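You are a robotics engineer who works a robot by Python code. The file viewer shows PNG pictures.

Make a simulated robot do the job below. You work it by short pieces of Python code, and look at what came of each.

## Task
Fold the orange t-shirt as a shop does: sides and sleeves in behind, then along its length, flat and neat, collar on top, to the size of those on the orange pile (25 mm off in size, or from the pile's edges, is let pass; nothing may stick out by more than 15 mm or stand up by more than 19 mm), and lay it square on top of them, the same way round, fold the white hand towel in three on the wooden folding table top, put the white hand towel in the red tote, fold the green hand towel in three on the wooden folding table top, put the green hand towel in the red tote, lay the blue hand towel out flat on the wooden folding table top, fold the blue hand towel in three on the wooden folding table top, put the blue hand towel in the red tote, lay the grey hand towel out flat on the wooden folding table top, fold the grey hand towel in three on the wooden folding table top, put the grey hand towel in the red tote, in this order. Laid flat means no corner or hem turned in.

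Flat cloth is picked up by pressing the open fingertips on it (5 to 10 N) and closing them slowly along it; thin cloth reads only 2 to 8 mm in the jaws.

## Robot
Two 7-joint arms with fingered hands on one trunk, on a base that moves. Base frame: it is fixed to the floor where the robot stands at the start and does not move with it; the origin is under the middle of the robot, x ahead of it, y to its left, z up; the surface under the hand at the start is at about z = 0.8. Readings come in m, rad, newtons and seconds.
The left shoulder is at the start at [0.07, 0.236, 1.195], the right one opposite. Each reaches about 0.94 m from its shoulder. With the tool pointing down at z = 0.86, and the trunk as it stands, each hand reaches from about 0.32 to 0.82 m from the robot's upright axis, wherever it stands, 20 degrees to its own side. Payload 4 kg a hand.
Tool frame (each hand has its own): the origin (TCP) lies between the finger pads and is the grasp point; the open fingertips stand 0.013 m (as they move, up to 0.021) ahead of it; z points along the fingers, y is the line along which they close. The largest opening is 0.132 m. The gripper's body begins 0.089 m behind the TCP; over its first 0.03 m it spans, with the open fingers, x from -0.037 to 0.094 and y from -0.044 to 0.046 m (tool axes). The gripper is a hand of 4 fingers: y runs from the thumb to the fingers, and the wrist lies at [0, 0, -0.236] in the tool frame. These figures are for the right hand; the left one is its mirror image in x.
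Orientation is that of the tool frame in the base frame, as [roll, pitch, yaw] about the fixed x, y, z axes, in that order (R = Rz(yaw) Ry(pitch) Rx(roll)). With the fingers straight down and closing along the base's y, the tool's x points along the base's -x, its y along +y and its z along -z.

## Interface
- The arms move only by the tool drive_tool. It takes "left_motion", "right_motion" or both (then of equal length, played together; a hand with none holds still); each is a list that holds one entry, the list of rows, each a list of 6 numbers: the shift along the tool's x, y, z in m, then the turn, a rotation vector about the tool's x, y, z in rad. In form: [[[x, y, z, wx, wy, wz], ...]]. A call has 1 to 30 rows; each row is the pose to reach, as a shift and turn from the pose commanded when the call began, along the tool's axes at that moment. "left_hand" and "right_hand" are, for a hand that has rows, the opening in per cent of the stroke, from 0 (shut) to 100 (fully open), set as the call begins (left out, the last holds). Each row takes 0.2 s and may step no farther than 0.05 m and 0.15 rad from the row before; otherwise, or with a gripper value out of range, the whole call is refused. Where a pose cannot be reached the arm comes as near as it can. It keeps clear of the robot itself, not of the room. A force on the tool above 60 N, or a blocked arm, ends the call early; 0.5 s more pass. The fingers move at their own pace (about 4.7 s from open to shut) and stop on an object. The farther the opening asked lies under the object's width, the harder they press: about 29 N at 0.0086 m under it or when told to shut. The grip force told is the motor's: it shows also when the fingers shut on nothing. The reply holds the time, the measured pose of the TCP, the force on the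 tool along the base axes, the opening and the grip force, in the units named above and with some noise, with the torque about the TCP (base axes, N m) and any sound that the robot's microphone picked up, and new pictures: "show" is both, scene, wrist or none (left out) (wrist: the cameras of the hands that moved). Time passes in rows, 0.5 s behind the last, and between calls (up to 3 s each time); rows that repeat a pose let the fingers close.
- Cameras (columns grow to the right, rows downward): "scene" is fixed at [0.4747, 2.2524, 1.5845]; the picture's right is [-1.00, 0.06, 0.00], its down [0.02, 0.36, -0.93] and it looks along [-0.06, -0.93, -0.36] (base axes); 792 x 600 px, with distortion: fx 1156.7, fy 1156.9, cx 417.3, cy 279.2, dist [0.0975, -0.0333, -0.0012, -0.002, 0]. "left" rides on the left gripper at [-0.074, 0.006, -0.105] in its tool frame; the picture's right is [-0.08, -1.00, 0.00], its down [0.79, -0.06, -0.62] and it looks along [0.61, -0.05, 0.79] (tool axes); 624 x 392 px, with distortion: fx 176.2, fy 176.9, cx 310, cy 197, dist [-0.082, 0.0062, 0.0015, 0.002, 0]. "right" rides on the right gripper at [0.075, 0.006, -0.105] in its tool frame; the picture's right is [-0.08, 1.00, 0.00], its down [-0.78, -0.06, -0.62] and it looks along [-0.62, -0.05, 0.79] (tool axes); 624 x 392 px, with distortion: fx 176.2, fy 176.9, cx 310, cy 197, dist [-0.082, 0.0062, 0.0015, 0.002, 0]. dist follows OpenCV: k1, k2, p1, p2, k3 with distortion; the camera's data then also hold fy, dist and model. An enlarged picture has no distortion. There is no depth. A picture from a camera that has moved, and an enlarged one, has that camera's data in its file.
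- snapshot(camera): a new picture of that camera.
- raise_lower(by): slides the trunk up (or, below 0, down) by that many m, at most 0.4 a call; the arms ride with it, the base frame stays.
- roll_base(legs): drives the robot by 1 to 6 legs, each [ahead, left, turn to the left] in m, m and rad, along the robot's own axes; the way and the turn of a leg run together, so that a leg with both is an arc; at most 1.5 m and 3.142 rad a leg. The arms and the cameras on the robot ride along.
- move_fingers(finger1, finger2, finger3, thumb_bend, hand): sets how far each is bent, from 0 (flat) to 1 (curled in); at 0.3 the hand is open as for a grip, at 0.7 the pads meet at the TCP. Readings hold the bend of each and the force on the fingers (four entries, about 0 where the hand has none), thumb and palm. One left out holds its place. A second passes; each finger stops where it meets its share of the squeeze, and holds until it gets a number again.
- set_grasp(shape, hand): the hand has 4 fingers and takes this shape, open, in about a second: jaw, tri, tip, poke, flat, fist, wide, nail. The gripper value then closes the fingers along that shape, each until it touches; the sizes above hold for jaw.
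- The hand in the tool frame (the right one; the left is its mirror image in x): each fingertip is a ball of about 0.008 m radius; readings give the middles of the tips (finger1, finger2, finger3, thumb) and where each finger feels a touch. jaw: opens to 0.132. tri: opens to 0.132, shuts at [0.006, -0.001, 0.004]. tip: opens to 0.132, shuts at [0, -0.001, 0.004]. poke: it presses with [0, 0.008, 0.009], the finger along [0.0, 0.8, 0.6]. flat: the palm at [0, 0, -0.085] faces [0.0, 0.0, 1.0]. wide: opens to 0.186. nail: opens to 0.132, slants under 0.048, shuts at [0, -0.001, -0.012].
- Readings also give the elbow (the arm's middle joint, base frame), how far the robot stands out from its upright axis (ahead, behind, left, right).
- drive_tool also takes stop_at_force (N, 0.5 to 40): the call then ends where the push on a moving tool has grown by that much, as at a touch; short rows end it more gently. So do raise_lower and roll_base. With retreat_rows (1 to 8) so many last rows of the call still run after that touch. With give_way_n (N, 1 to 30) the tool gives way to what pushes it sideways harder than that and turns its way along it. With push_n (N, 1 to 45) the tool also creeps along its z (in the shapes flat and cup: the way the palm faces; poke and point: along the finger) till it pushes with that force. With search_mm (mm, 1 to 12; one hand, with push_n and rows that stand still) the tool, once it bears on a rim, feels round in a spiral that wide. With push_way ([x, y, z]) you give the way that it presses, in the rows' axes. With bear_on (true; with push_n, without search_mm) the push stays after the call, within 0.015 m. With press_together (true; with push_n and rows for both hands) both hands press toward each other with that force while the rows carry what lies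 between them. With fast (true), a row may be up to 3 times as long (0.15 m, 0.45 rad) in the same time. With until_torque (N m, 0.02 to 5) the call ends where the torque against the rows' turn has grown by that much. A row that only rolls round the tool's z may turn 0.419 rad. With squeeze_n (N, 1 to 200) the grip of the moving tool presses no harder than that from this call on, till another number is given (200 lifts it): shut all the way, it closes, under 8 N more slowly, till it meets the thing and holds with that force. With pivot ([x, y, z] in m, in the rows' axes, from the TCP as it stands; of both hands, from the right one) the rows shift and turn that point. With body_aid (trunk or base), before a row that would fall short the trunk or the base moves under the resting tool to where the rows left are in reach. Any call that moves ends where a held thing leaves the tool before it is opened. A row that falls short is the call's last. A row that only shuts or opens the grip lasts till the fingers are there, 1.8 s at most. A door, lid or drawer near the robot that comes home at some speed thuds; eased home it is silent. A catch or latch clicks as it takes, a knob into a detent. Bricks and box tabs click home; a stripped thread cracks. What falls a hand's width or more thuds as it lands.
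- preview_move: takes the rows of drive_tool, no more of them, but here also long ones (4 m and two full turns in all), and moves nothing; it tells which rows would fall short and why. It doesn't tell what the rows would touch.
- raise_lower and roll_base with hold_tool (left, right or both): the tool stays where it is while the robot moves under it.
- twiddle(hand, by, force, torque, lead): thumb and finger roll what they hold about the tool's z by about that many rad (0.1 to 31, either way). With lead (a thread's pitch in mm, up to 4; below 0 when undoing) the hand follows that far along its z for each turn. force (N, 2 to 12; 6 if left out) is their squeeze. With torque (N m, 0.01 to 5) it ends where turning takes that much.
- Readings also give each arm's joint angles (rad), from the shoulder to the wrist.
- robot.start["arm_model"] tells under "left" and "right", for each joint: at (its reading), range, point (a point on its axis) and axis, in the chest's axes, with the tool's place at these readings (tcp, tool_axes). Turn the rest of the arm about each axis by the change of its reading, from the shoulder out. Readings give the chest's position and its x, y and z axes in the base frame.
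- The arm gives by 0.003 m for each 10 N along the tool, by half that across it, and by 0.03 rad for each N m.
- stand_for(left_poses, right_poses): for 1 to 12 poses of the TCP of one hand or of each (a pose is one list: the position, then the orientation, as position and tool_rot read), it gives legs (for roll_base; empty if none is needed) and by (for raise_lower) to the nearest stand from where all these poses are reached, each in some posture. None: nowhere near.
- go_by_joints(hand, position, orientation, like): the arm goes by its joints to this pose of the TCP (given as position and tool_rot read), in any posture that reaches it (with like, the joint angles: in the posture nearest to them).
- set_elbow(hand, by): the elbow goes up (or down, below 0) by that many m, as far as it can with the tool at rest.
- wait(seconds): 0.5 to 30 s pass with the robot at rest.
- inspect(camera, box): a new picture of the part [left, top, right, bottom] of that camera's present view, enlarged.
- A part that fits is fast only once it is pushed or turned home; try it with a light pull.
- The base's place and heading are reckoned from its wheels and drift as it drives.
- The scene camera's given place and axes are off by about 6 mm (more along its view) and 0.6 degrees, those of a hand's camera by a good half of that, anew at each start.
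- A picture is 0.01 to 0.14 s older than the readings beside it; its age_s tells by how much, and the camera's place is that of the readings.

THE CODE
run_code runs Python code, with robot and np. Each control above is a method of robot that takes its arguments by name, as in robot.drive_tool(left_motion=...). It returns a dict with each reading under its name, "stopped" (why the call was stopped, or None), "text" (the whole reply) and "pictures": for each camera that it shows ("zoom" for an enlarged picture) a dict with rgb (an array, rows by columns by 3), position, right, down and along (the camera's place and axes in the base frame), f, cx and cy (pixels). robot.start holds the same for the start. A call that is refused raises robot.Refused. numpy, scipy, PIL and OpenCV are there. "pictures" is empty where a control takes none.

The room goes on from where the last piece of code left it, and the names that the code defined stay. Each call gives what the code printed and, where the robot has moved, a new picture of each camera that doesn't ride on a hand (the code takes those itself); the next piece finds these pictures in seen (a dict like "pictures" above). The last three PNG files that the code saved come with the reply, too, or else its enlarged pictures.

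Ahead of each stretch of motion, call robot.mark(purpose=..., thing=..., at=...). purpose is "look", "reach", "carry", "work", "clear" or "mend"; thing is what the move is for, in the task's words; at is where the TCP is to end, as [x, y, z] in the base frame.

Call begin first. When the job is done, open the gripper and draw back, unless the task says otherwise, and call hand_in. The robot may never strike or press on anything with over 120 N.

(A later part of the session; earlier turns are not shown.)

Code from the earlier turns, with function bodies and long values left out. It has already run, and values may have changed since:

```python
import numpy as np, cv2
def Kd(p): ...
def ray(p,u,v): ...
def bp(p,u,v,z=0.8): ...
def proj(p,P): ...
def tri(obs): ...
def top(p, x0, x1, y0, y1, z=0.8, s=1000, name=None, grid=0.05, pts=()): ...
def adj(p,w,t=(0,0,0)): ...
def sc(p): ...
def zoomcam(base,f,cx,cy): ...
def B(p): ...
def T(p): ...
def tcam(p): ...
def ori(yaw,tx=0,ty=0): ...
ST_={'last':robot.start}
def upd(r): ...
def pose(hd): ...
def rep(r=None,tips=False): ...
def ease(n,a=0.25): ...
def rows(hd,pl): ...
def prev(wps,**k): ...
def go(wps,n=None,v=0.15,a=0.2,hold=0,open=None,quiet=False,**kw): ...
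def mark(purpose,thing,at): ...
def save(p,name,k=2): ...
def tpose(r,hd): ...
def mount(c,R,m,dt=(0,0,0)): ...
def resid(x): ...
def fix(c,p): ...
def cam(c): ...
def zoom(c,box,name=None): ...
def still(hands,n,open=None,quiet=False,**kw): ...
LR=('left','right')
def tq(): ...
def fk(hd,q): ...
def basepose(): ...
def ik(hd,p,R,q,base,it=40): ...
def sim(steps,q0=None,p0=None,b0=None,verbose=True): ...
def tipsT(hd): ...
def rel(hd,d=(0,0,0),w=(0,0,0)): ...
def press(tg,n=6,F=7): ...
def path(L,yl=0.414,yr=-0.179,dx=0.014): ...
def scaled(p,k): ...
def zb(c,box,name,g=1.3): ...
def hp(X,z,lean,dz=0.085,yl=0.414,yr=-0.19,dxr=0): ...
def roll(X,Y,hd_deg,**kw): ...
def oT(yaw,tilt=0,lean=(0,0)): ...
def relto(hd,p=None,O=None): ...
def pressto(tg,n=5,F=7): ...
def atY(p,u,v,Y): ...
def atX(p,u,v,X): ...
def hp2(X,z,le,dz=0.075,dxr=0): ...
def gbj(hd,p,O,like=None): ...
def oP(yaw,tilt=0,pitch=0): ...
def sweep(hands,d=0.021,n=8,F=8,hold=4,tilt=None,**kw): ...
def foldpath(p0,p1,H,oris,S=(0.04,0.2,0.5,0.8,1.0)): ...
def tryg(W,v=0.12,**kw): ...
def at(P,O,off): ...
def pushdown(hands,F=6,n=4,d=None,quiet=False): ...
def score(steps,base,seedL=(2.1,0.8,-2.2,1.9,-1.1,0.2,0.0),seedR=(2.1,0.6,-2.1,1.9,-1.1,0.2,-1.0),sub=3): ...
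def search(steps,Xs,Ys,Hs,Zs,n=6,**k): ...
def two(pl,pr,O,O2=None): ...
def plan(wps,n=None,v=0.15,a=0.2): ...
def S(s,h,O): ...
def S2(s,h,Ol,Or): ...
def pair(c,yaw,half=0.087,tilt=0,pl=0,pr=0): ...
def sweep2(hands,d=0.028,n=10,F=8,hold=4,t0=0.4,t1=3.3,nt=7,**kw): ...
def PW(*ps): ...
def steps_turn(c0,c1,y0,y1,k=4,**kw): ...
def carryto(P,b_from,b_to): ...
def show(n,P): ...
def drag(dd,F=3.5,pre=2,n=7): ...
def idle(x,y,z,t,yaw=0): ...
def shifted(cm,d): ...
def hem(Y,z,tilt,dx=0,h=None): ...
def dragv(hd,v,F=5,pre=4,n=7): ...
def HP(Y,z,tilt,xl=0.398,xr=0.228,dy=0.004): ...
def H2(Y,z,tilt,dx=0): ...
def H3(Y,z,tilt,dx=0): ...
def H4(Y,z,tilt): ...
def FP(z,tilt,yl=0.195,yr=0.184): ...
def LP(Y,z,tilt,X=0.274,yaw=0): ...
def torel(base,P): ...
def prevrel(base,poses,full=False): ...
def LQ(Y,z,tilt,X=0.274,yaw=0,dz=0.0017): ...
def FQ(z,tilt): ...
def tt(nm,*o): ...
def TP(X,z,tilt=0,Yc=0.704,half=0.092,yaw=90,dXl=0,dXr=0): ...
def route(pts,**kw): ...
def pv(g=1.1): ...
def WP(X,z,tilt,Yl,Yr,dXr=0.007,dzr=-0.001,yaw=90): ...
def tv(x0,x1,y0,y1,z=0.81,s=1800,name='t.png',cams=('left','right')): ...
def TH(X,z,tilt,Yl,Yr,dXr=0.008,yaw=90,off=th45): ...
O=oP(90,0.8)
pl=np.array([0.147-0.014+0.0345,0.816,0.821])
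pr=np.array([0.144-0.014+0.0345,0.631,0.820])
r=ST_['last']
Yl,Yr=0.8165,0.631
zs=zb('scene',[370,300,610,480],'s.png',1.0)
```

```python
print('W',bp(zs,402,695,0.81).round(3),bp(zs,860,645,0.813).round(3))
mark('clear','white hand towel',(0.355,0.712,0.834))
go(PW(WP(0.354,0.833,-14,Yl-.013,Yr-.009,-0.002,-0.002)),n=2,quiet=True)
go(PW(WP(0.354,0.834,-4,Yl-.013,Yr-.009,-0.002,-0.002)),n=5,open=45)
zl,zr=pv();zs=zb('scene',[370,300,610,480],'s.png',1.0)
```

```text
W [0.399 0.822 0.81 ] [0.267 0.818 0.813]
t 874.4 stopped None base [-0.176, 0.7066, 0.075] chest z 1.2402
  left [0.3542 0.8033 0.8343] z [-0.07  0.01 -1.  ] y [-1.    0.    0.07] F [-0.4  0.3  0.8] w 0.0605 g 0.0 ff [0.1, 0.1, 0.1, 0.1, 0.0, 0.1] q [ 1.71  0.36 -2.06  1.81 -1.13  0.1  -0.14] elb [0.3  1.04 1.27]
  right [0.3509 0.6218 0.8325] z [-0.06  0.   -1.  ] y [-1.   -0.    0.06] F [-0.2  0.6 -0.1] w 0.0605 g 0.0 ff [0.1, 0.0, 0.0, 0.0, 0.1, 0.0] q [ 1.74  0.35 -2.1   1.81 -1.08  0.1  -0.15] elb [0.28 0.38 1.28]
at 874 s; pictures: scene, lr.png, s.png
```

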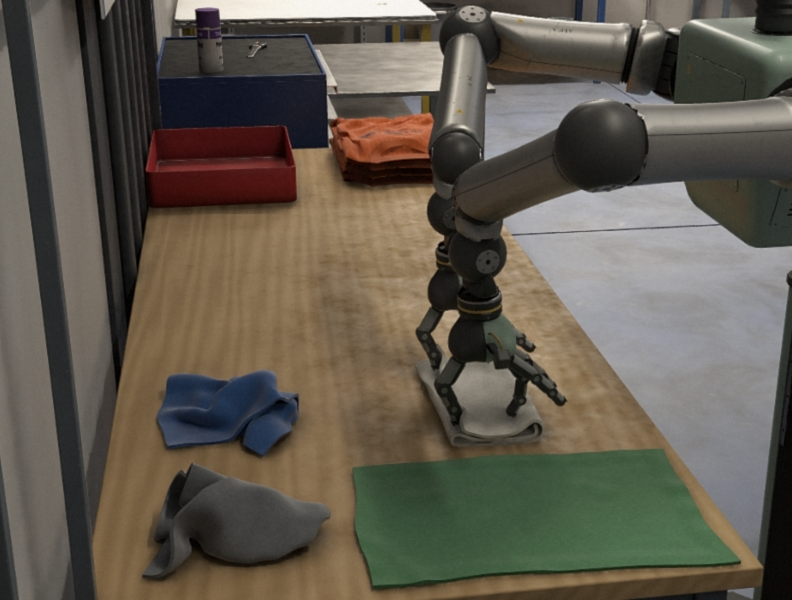

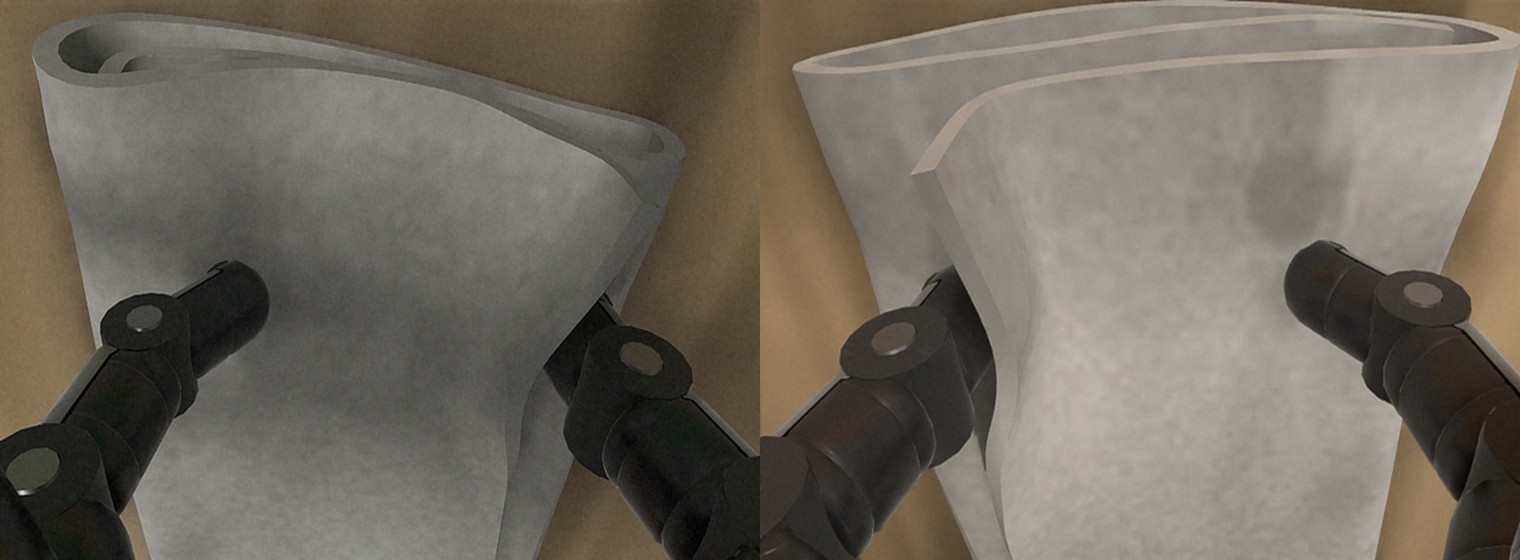

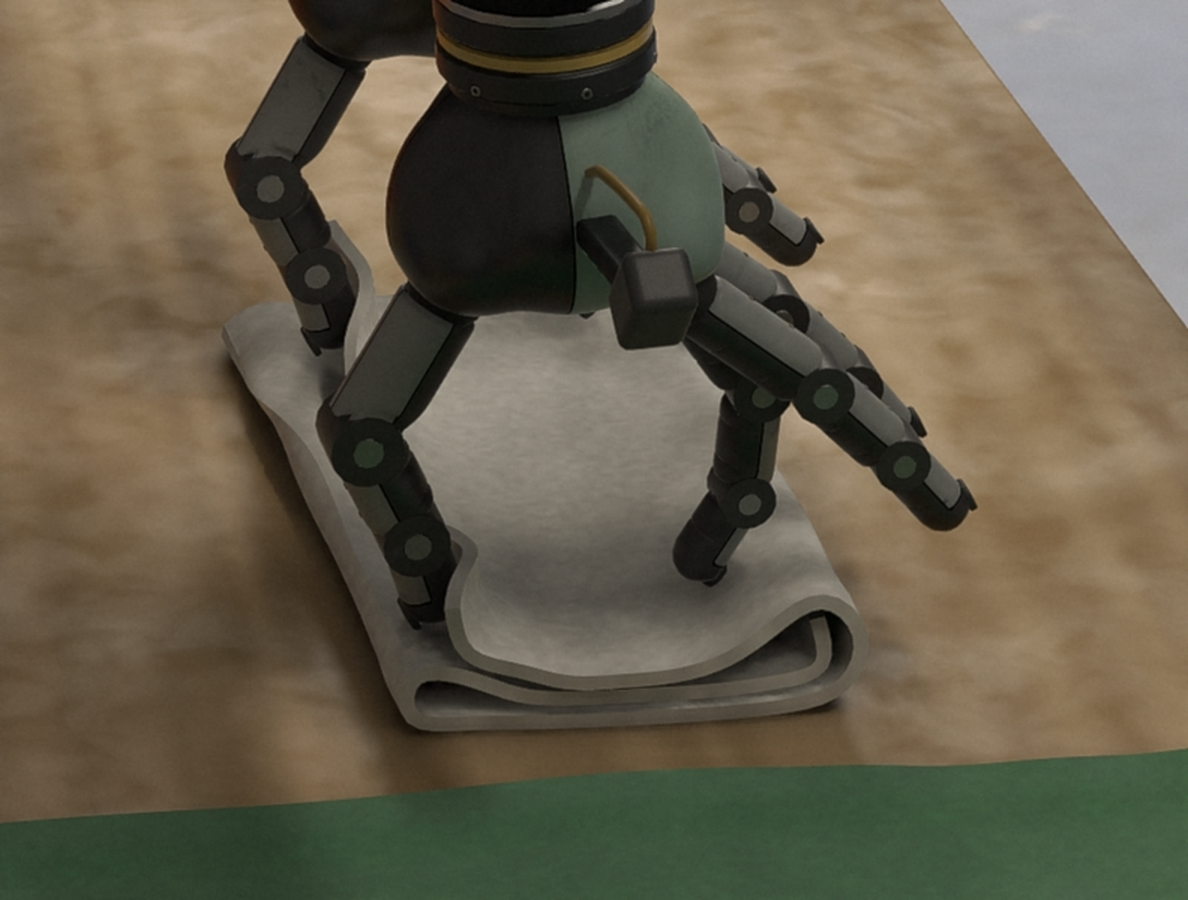

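```python
mark('clear','white hand towel',(0.37,0.712,0.92))
tryg(PW(WP(0.385,0.838,2,Yl-.013,Yr-.009,-0.002,-0.002),WP(0.432,0.843,4,Yl-.014,Yr-.009,-0.002,-0.002),WP(0.435,0.88,0,Yl-.02,Yr-.002,-0.002,-0.002),WP(0.37,0.92,0,0.781,0.641,-0.002,-0.002)),v=0.11)
tv(0.20,0.50,0.54,0.90,z=0.818,s=2000);zs=zb('scene',[380,320,580,470],'s.png',1.0)
```

```text
t 876.9 stopped None base [-0.176, 0.7066, 0.075] chest z 1.2394
  left [0.3698 0.7818 0.9202] z [ 0.  0. -1.] y [-1. -0. -0.] F [-0.3  0.3  1. ] w 0.0598 g 0.1 ff [0.0, 0.0, 0.1, 0.0, 0.1, 0.1] q [ 1.86  0.35 -1.95  1.86 -1.23  0.17 -0.06] elb [0.29 1.04 1.32]
  right [0.3685 0.6414 0.9177] z [-0. -0. -1.] y [-1.  0.  0.] F [ 0.3  0.3 -0.4] w 0.0605 g 0.1 ff [0.0, 0.0, 0.0, 0.0, 0.0, 0.0] q [ 1.88  0.34 -2.    1.86 -1.18  0.19 -0.09] elb [0.28 0.39 1.33]
at 877 s; pictures: scene, t.png, s.png
```

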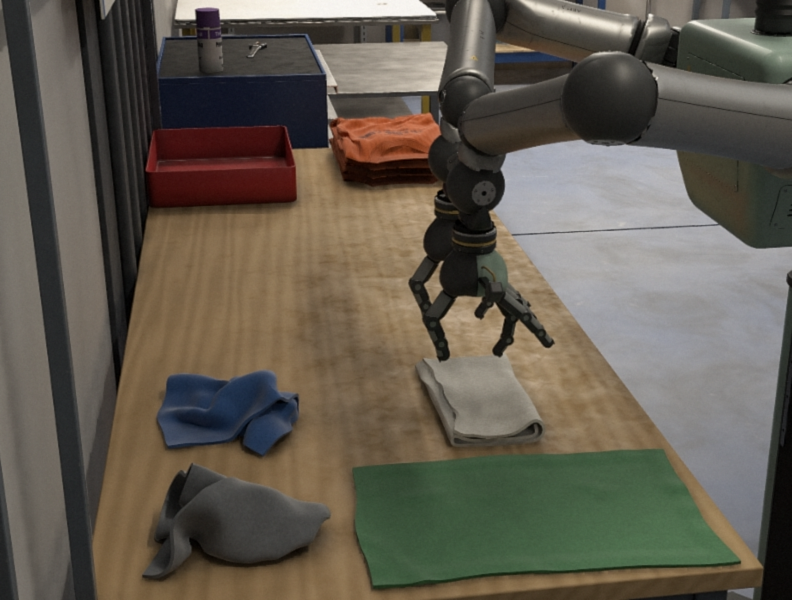

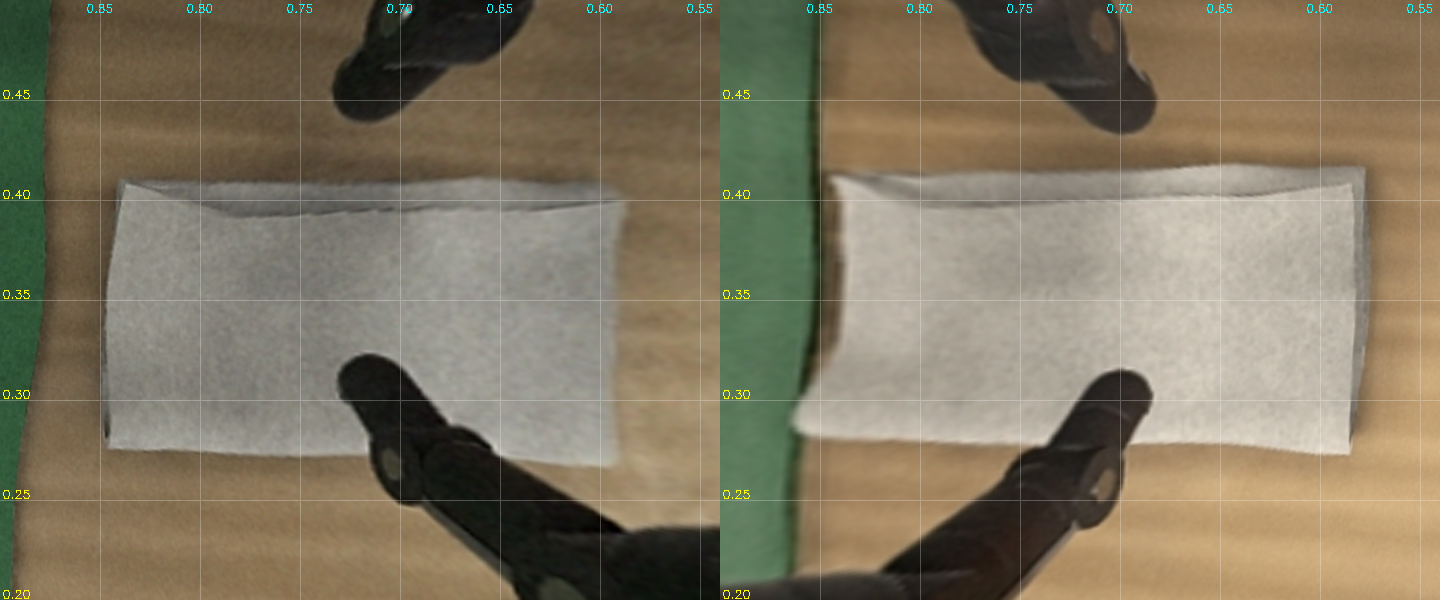

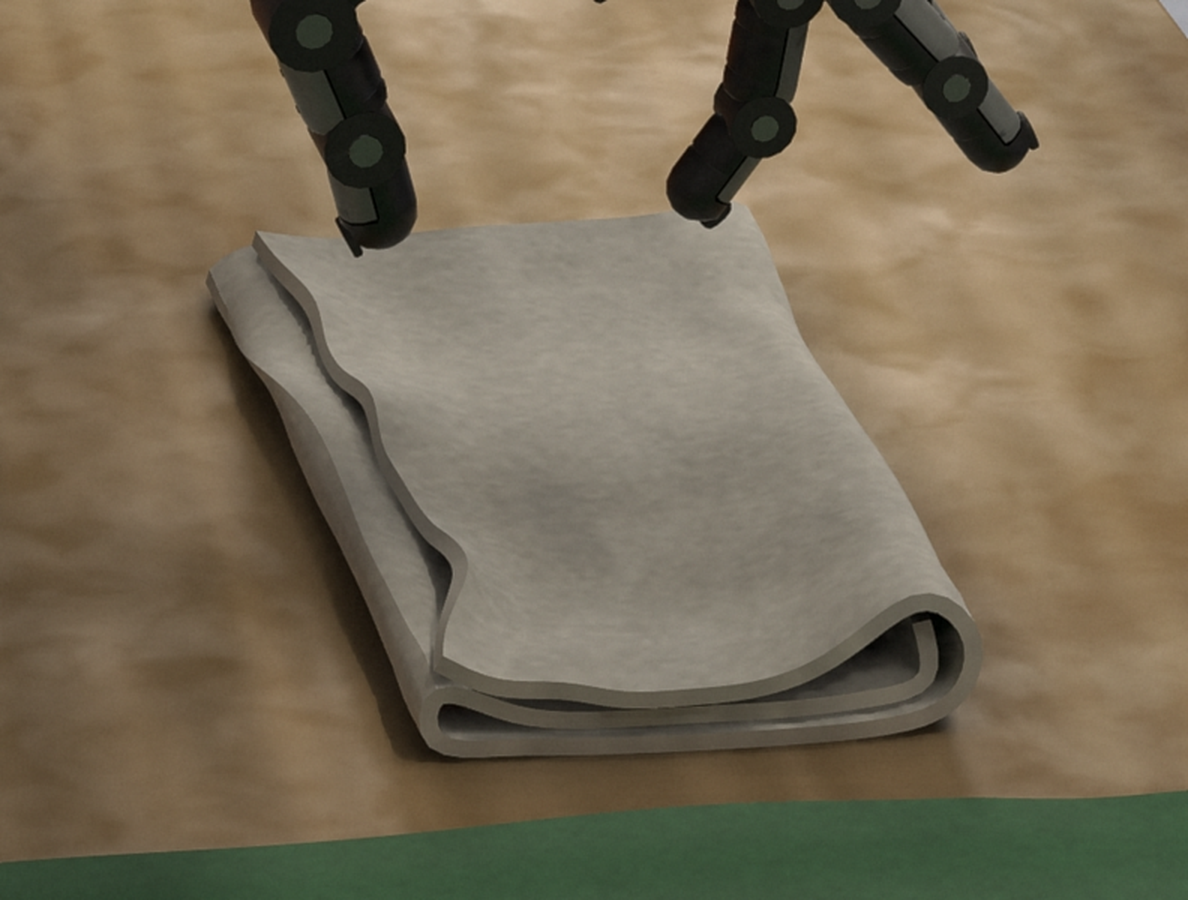

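```python
f45=np.array([0,0.0385,0.0055]);O=oP(90,6)
mark('work','white hand towel',(0.325,0.82,0.838))
tryg({'left':[at((0.306,0.818,0.862),O,f45),at((0.298,0.822,0.842),O,f45),at((0.285,0.822,0.828),O,f45)]},v=0.09,quiet=True);tq()
mark('clear','white hand towel',(0.345,0.779,0.89))
tryg({'left':[at((0.284,0.82,0.855),O,f45),((0.342,0.779,0.89),oP(90,0))],'right':[((0.36,0.643,0.905),oP(90,0)),((0.345,0.645,0.888),oP(90,0))]},v=0.10,open=40)
tv(0.20,0.50,0.54,0.90,z=0.818,s=2000);zs=zb('scene',[380,320,580,470],'s.png',1.0)
```

```text
left tool torque [ 0.04  0.04 -0.02] tool F [-0.3  0.1 -1.1]
   right tool torque [0.03 0.07 0.02] tool F [-0.5 -0.  -0.1]
t 880.4 stopped None base [-0.1759, 0.7066, 0.075] chest z 1.2398
  left [0.3417 0.7786 0.8903] z [ 0.    0.01 -1.  ] y [-1.   -0.01 -0.  ] F [-0.2  0.1  1.2] w 0.0526 g 0.0 ff [0.1, 0.1, 0.0, 0.1, 0.0, 0.0] q [ 1.81  0.35 -1.97  1.94 -1.2   0.09  0.02] elb [0.29 1.04 1.31]
  right [0.3452 0.644  0.8877] z [ 0. -0. -1.] y [-1.  0. -0.] F [-0.5  0.5 -0.2] w 0.0528 g 0.0 ff [0.1, 0.1, 0.1, 0.0, 0.0, 0.1] q [ 1.83  0.33 -2.01  1.92 -1.16  0.1  -0.03] elb [0.28 0.39 1.31]
at 880 s; pictures: scene, t.png, s.png
```

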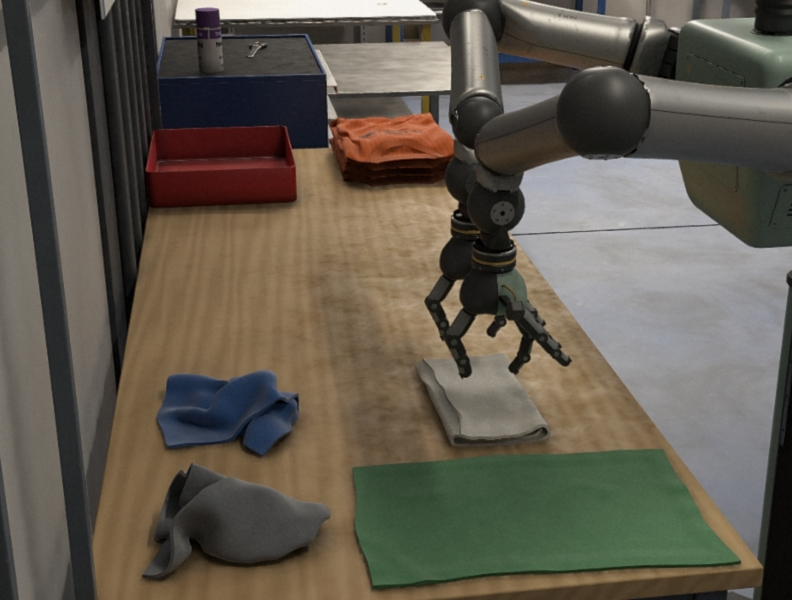

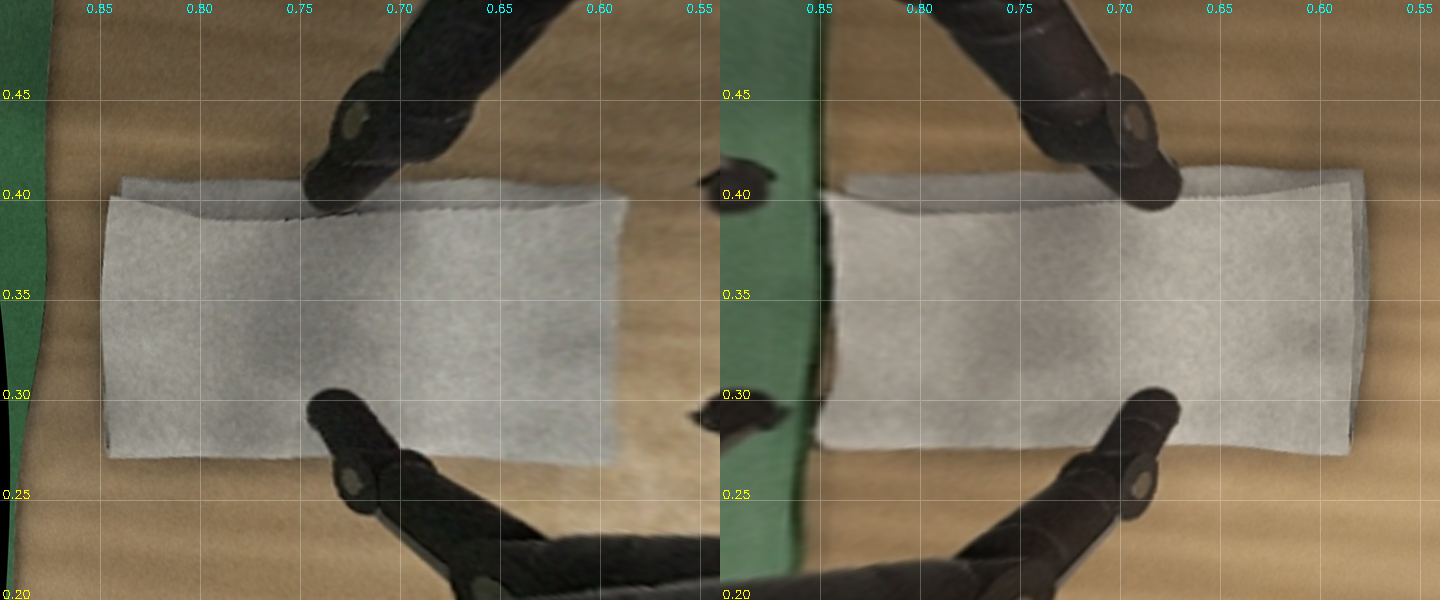

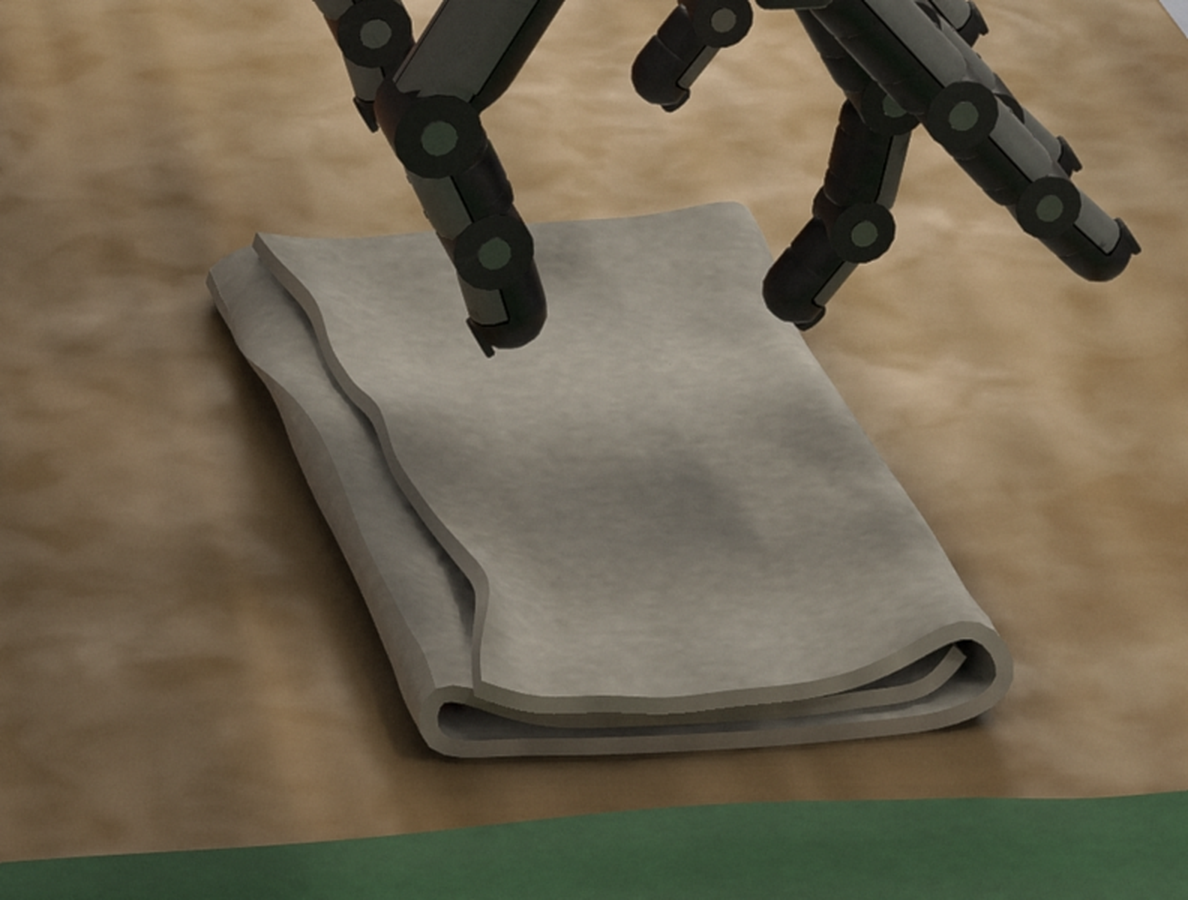

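```python
O=oP(90,8);f34=np.array([0,0.030,0.0055])
Pl=at((0.271-0.015,0.797,0.8145),O,f34);Pr=at((0.277-0.015,0.629,0.8130),O,f34);print(Pl[0],Pr[0])
mark('reach','white hand towel',Pl[0])
tryg({'left':[(Pl[0]+[-0.003,0,0.035],O),Pl],'right':[(Pr[0]+[-0.003,0,0.035],O),Pr]},v=0.10,open=35,quiet=True)
pressto({'left':(None,O),'right':(None,O)},5,7)
zl,zr=pv();print(tipsT('left').round(4),tipsT('right').round(4));zs=zb('scene',[420,320,620,470],'s.png',1.0)
```

```text
[0.28494259 0.797      0.82412167] [0.29094259 0.629      0.82262167]
t 883.5 stopped None base [-0.176, 0.7066, 0.075] chest z 1.2395
  left [0.2852 0.798  0.8203] z [ 0.14 -0.   -0.99] y [-0.99  0.   -0.14] F [-1.2  0.5  4.5] w 0.046 g 0.0 ff [0.0, 1.7, 0.1, 0.1, 0.0, 0.1] q [ 1.68  0.36 -2.09  2.16 -1.13 -0.31  0.18] elb [0.3  1.04 1.26]
  right [0.2913 0.6297 0.8168] z [ 0.14  0.   -0.99] y [-0.99 -0.   -0.14] F [-1.5 -0.9  6.4] w 0.0469 g 0.0 ff [0.1, 4.2, 0.0, 0.0, 0.0, 0.0] q [ 1.7   0.34 -2.12  2.12 -1.09 -0.29  0.13] elb [0.29 0.39 1.27]
   left tool torque [ 0.03  0.06 -0.02] tool F [-0.5  0.5 -4.6]
   right tool torque [-0.    0.05  0.03] tool F [ 0.9  0.6 -6.5]
[[0.1847 0.8209 0.8155]
 [0.2552 0.7974 0.8108]
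 [0.1815 0.7749 0.8177]
 [0.3184 0.7972 0.8213]] [[0.1876 0.6068 0.8151]
 [0.2615 0.6302 0.8072]
 [0.1888 0.6527 0.8138]
 [0.3248 0.6295 0.8184]]
at 883 s; pictures: scene, lr.png, s.png
```

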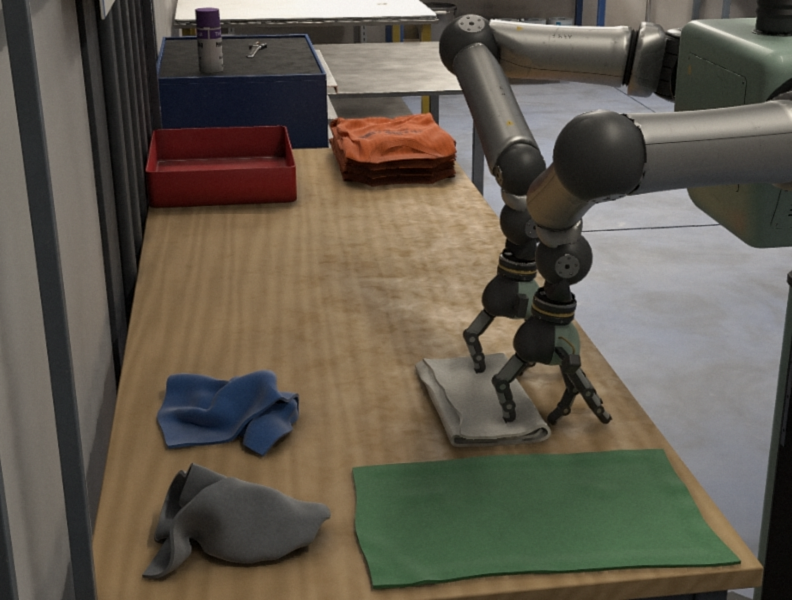

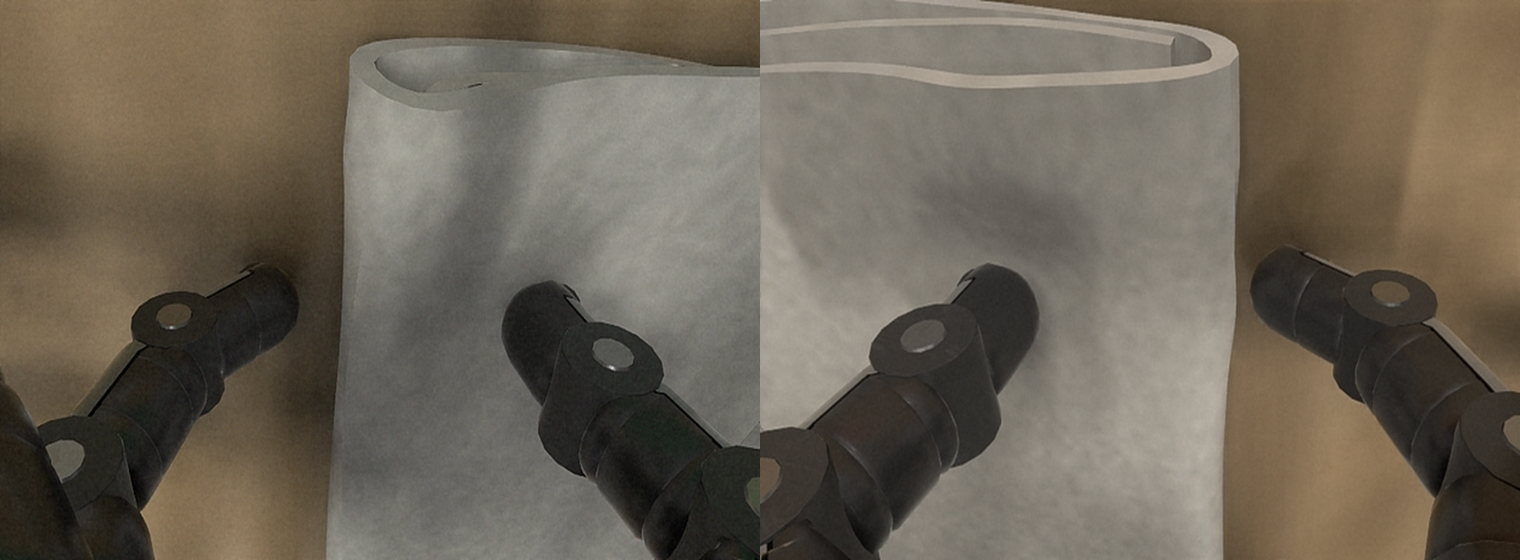

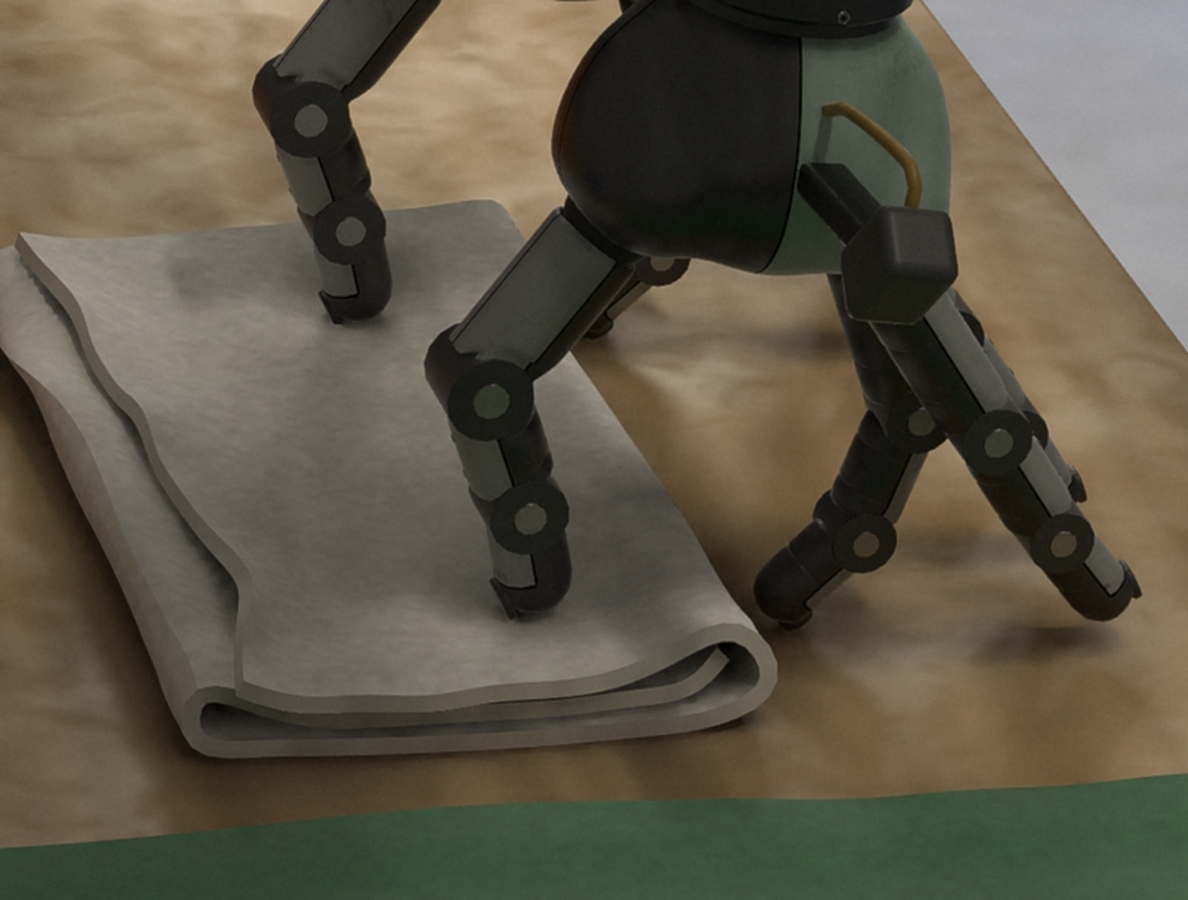

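```python
sweep2(LR,d=0.019,n=8,F=6,hold=6,t0=0,t1=0.3,squeeze_n=14)
zl,zr=pv();zs=zb('scene',[420,320,620,470],'s.png',1.0)
```

```text
t 886.8 stopped None base [-0.1759, 0.7066, 0.075] chest z 1.2394
  left [0.3047 0.7969 0.8208] z [ 0.14 -0.   -0.99] y [-0.99 -0.   -0.14] F [-0.3  0.1  6.7] w 0.0088 g 13.7 ff [0.6, 0.0, 0.9, 0.0, 0.0, 0.0] q [ 1.68  0.37 -2.08  2.1  -1.12 -0.29  0.13] elb [0.3  1.05 1.26]
    tips [[-0.0227, 0.0878, -0.0016], [0.0001, 0.0075, 0.0041], [0.0236, 0.0839, 0.0012], [0.0005, -0.0159, 0.0032]] [0.17, 0.71, 0.2, 0.65]
  right [0.3111 0.6305 0.8174] z [ 0.14  0.   -0.99] y [-0.99 -0.   -0.14] F [-0.1  0.9  7.3] w 0.0121 g 14.0 ff [1.5, 0.1, 1.8, 0.0, 0.0, 0.1] q [ 1.7   0.34 -2.11  2.07 -1.08 -0.26  0.07] elb [0.29 0.38 1.27]
    tips [[0.023, 0.0846, 0.0], [0.0007, 0.011, 0.0044], [-0.0235, 0.0851, 0.0008], [0.0001, -0.0134, 0.002]] [0.19, 0.69, 0.2, 0.66]
at 887 s; pictures: scene, lr.png, s.png
```

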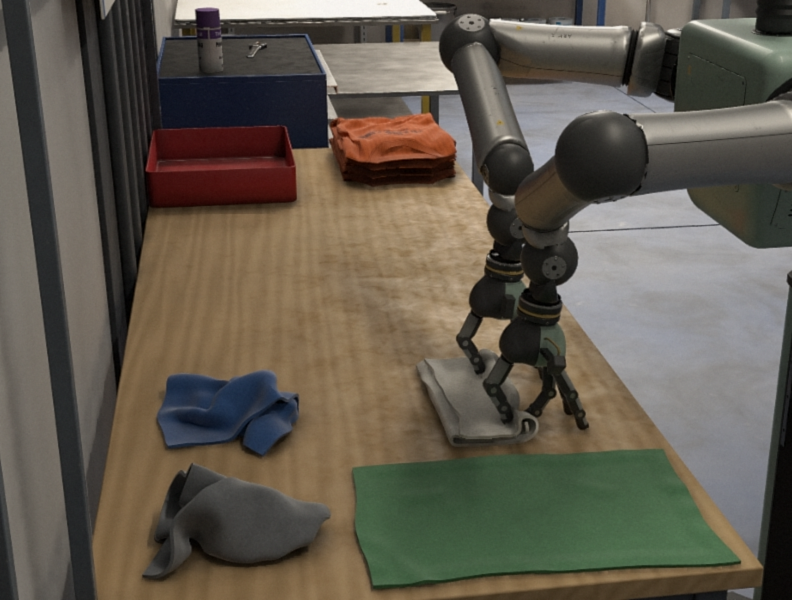

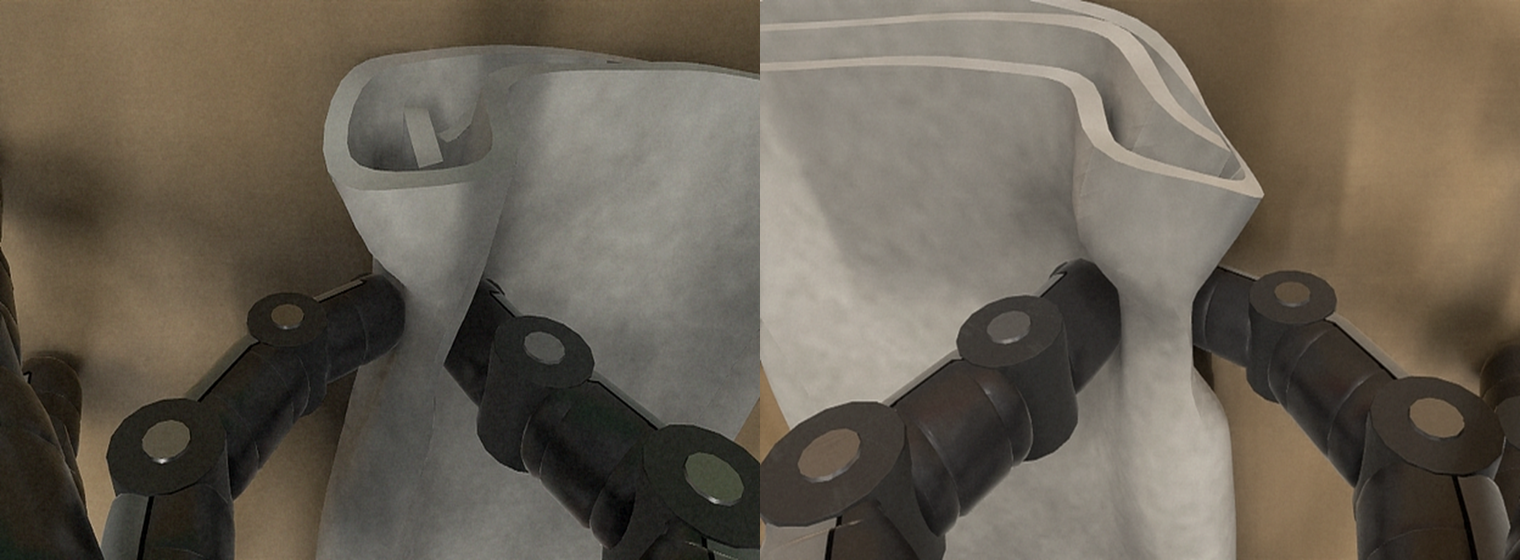

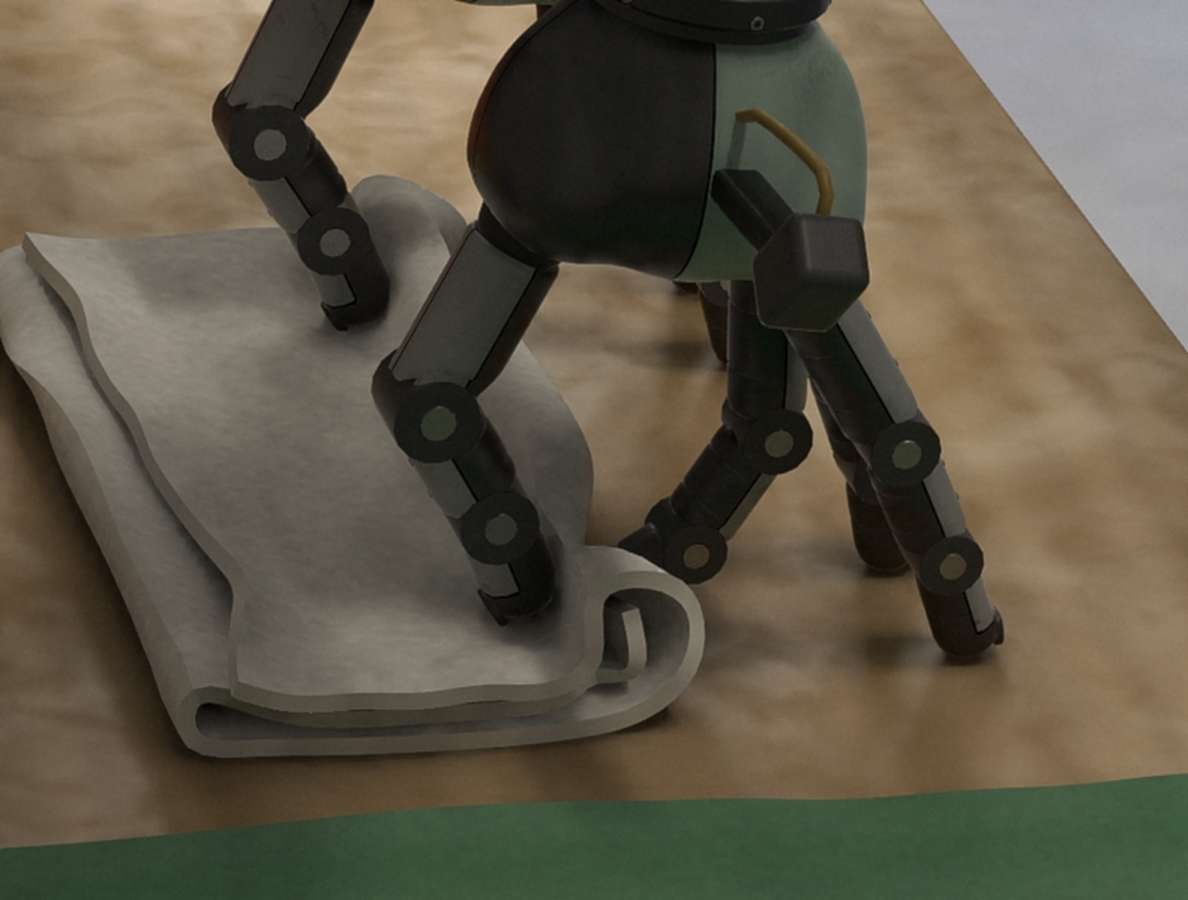

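```python
mark('carry','white hand towel',(0.74,-0.545,0.83))
Yl,Yr=0.7975,0.6300
tryg(PW(WP(0.315,0.85,8,Yl,Yr,0.006,-0.002),WP(0.37,0.915,6,Yl,Yr,0.004,-0.002),WP(0.42,0.98,6,Yl,Yr,0.002,-0.002),WP(0.47,1.04,8,Yl,Yr,0.0,-0.002)),v=0.14)
zs=zb('scene',[290,150,550,345],'s.png',1.0);zl,zr=pv()
```

```text
t 889.7 stopped None base [-0.176, 0.7066, 0.075] chest z 1.2398
  left [0.4697 0.7969 1.0385] z [ 0.14 -0.   -0.99] y [-0.99  0.01 -0.14] F [-0.6 -0.4  0.8] w 0.0084 g 13.9 ff [0.0, 0.1, 0.0, 0.0, 0.1, 0.1] q [ 2.09  0.33 -1.99  1.64 -1.25  0.34 -0.27] elb [0.26 1.03 1.4 ]
  right [0.4691 0.6295 1.0362] z [ 0.14 -0.01 -0.99] y [-0.99  0.   -0.14] F [-0.   1.  -0.1] w 0.0119 g 14.0 ff [0.0, 0.0, 0.0, 0.0, 0.0, 0.0] q [ 2.1   0.29 -2.02  1.62 -1.23  0.35 -0.28] elb [0.25 0.4  1.4 ]
at 891 s; pictures: scene, s.png, lr.png
```

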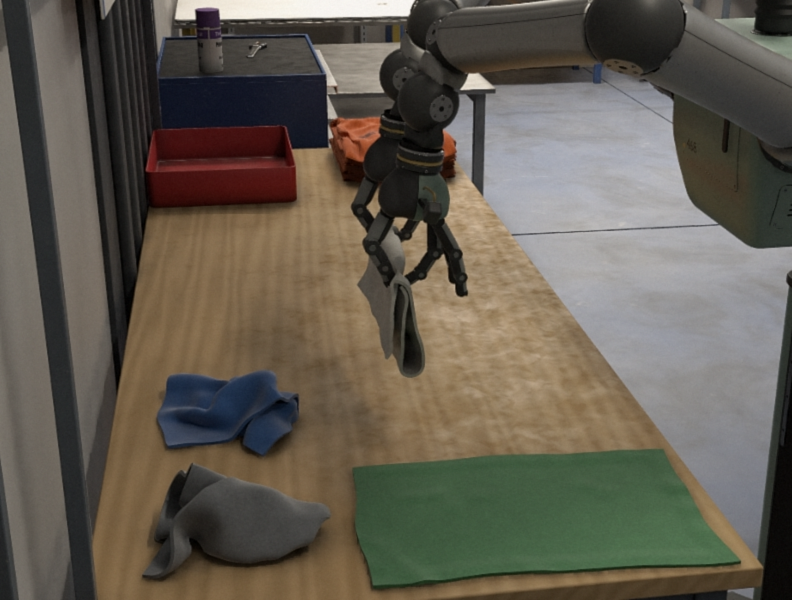

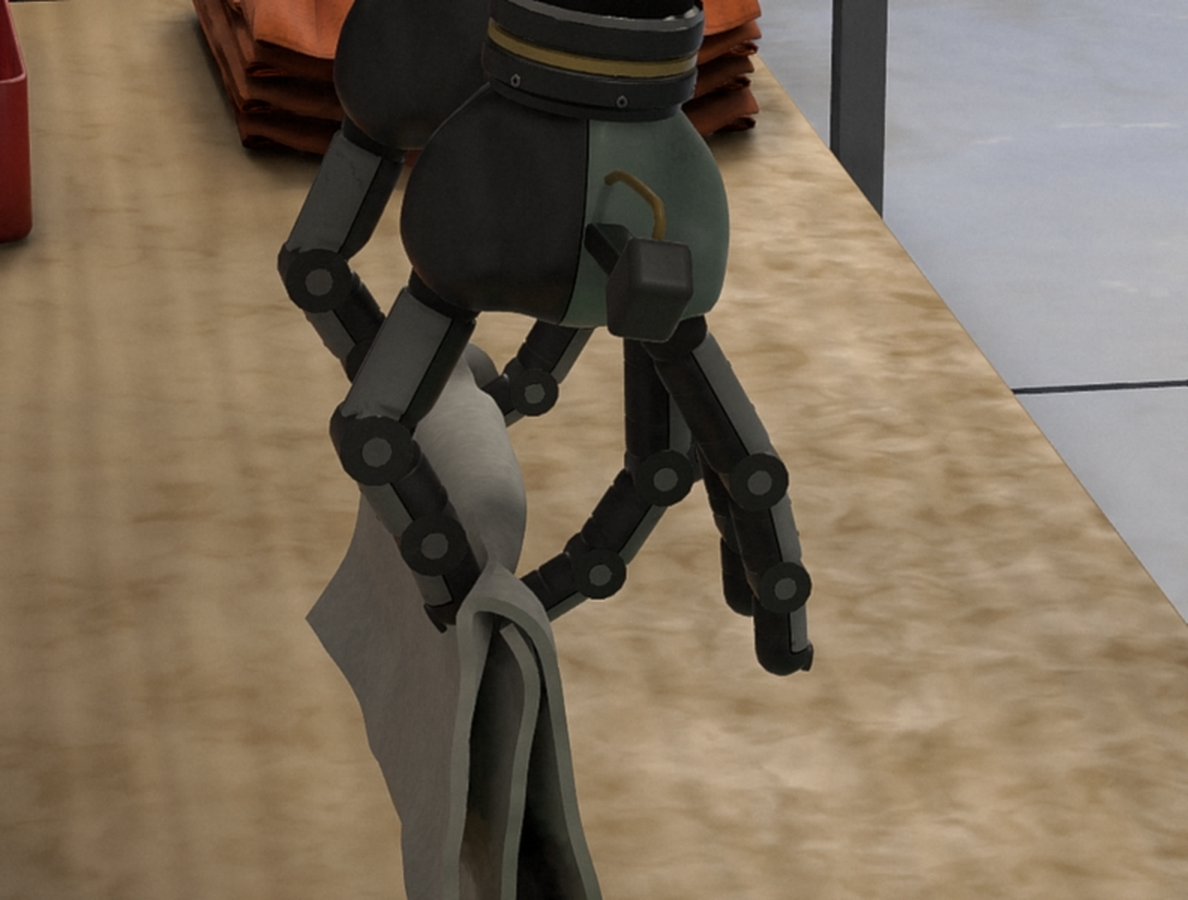

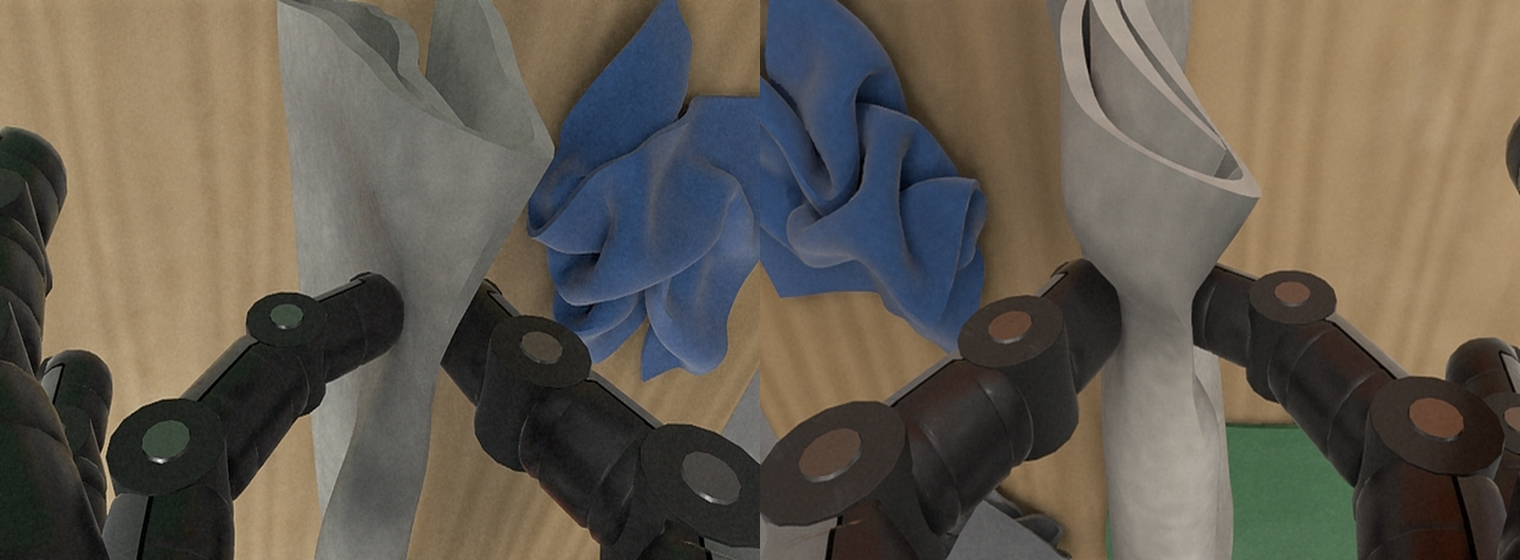

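```python
zs=zb('scene',[135,110,315,220],'s.png',1.3)
def KP(X,z,tilt,Yc=-0.545,half=0.0838): return {'left':(np.array([X,Yc+half,z]),oP(90,tilt)),'right':(np.array([X,Yc-half,z-0.002]),oP(90,tilt))}
seq=[KP(0.72,1.03,18),KP(0.815,0.96,30),KP(0.815,0.925,30),KP(0.76,0.875,22),KP(0.712,0.828,10),KP(0.70,0.95,5)]
for bx,cz in [(-0.03,1.24),(0.0,1.24),(-0.03,1.18),(0.0,1.18)]:
    nb=(bx,-0.545,0,cz);Ps=[torel(nb,P) for P in seq]
    t=robot.preview_move(**{h+'_motion':[[relto(h,*P[h]) for P in Ps]] for h in LR})['text']
    print(nb,' | '.join(x[:130] for x in t.split('\n') if 'fingertips' not in x))
```

```text
Traceback (most recent call last):
  File "code328", line 5, in <module>
    nb=(bx,-0.545,0,cz);Ps=[torel(nb,P) for P in seq]
                            ~~~~~^^^^^^
  File "code252", line 2, in torel
    b=basepose();Rz=Rot.from_euler('z',np.radians(b[2]-base[2]));out={}
  File "code17", line 10, in basepose
    r=ST_['last'];b=r['robot x, y, heading'];p=T([b[0],b[1],0]);return np.array([p[0],p[1],np.degrees(b[2]-TH),r['chest position'][2]])
                                                                                                      ~~~~^~~
TypeError: unsupported operand type(s) for -: 'float' and 'function'
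at 891 s; pictures: s.png
```

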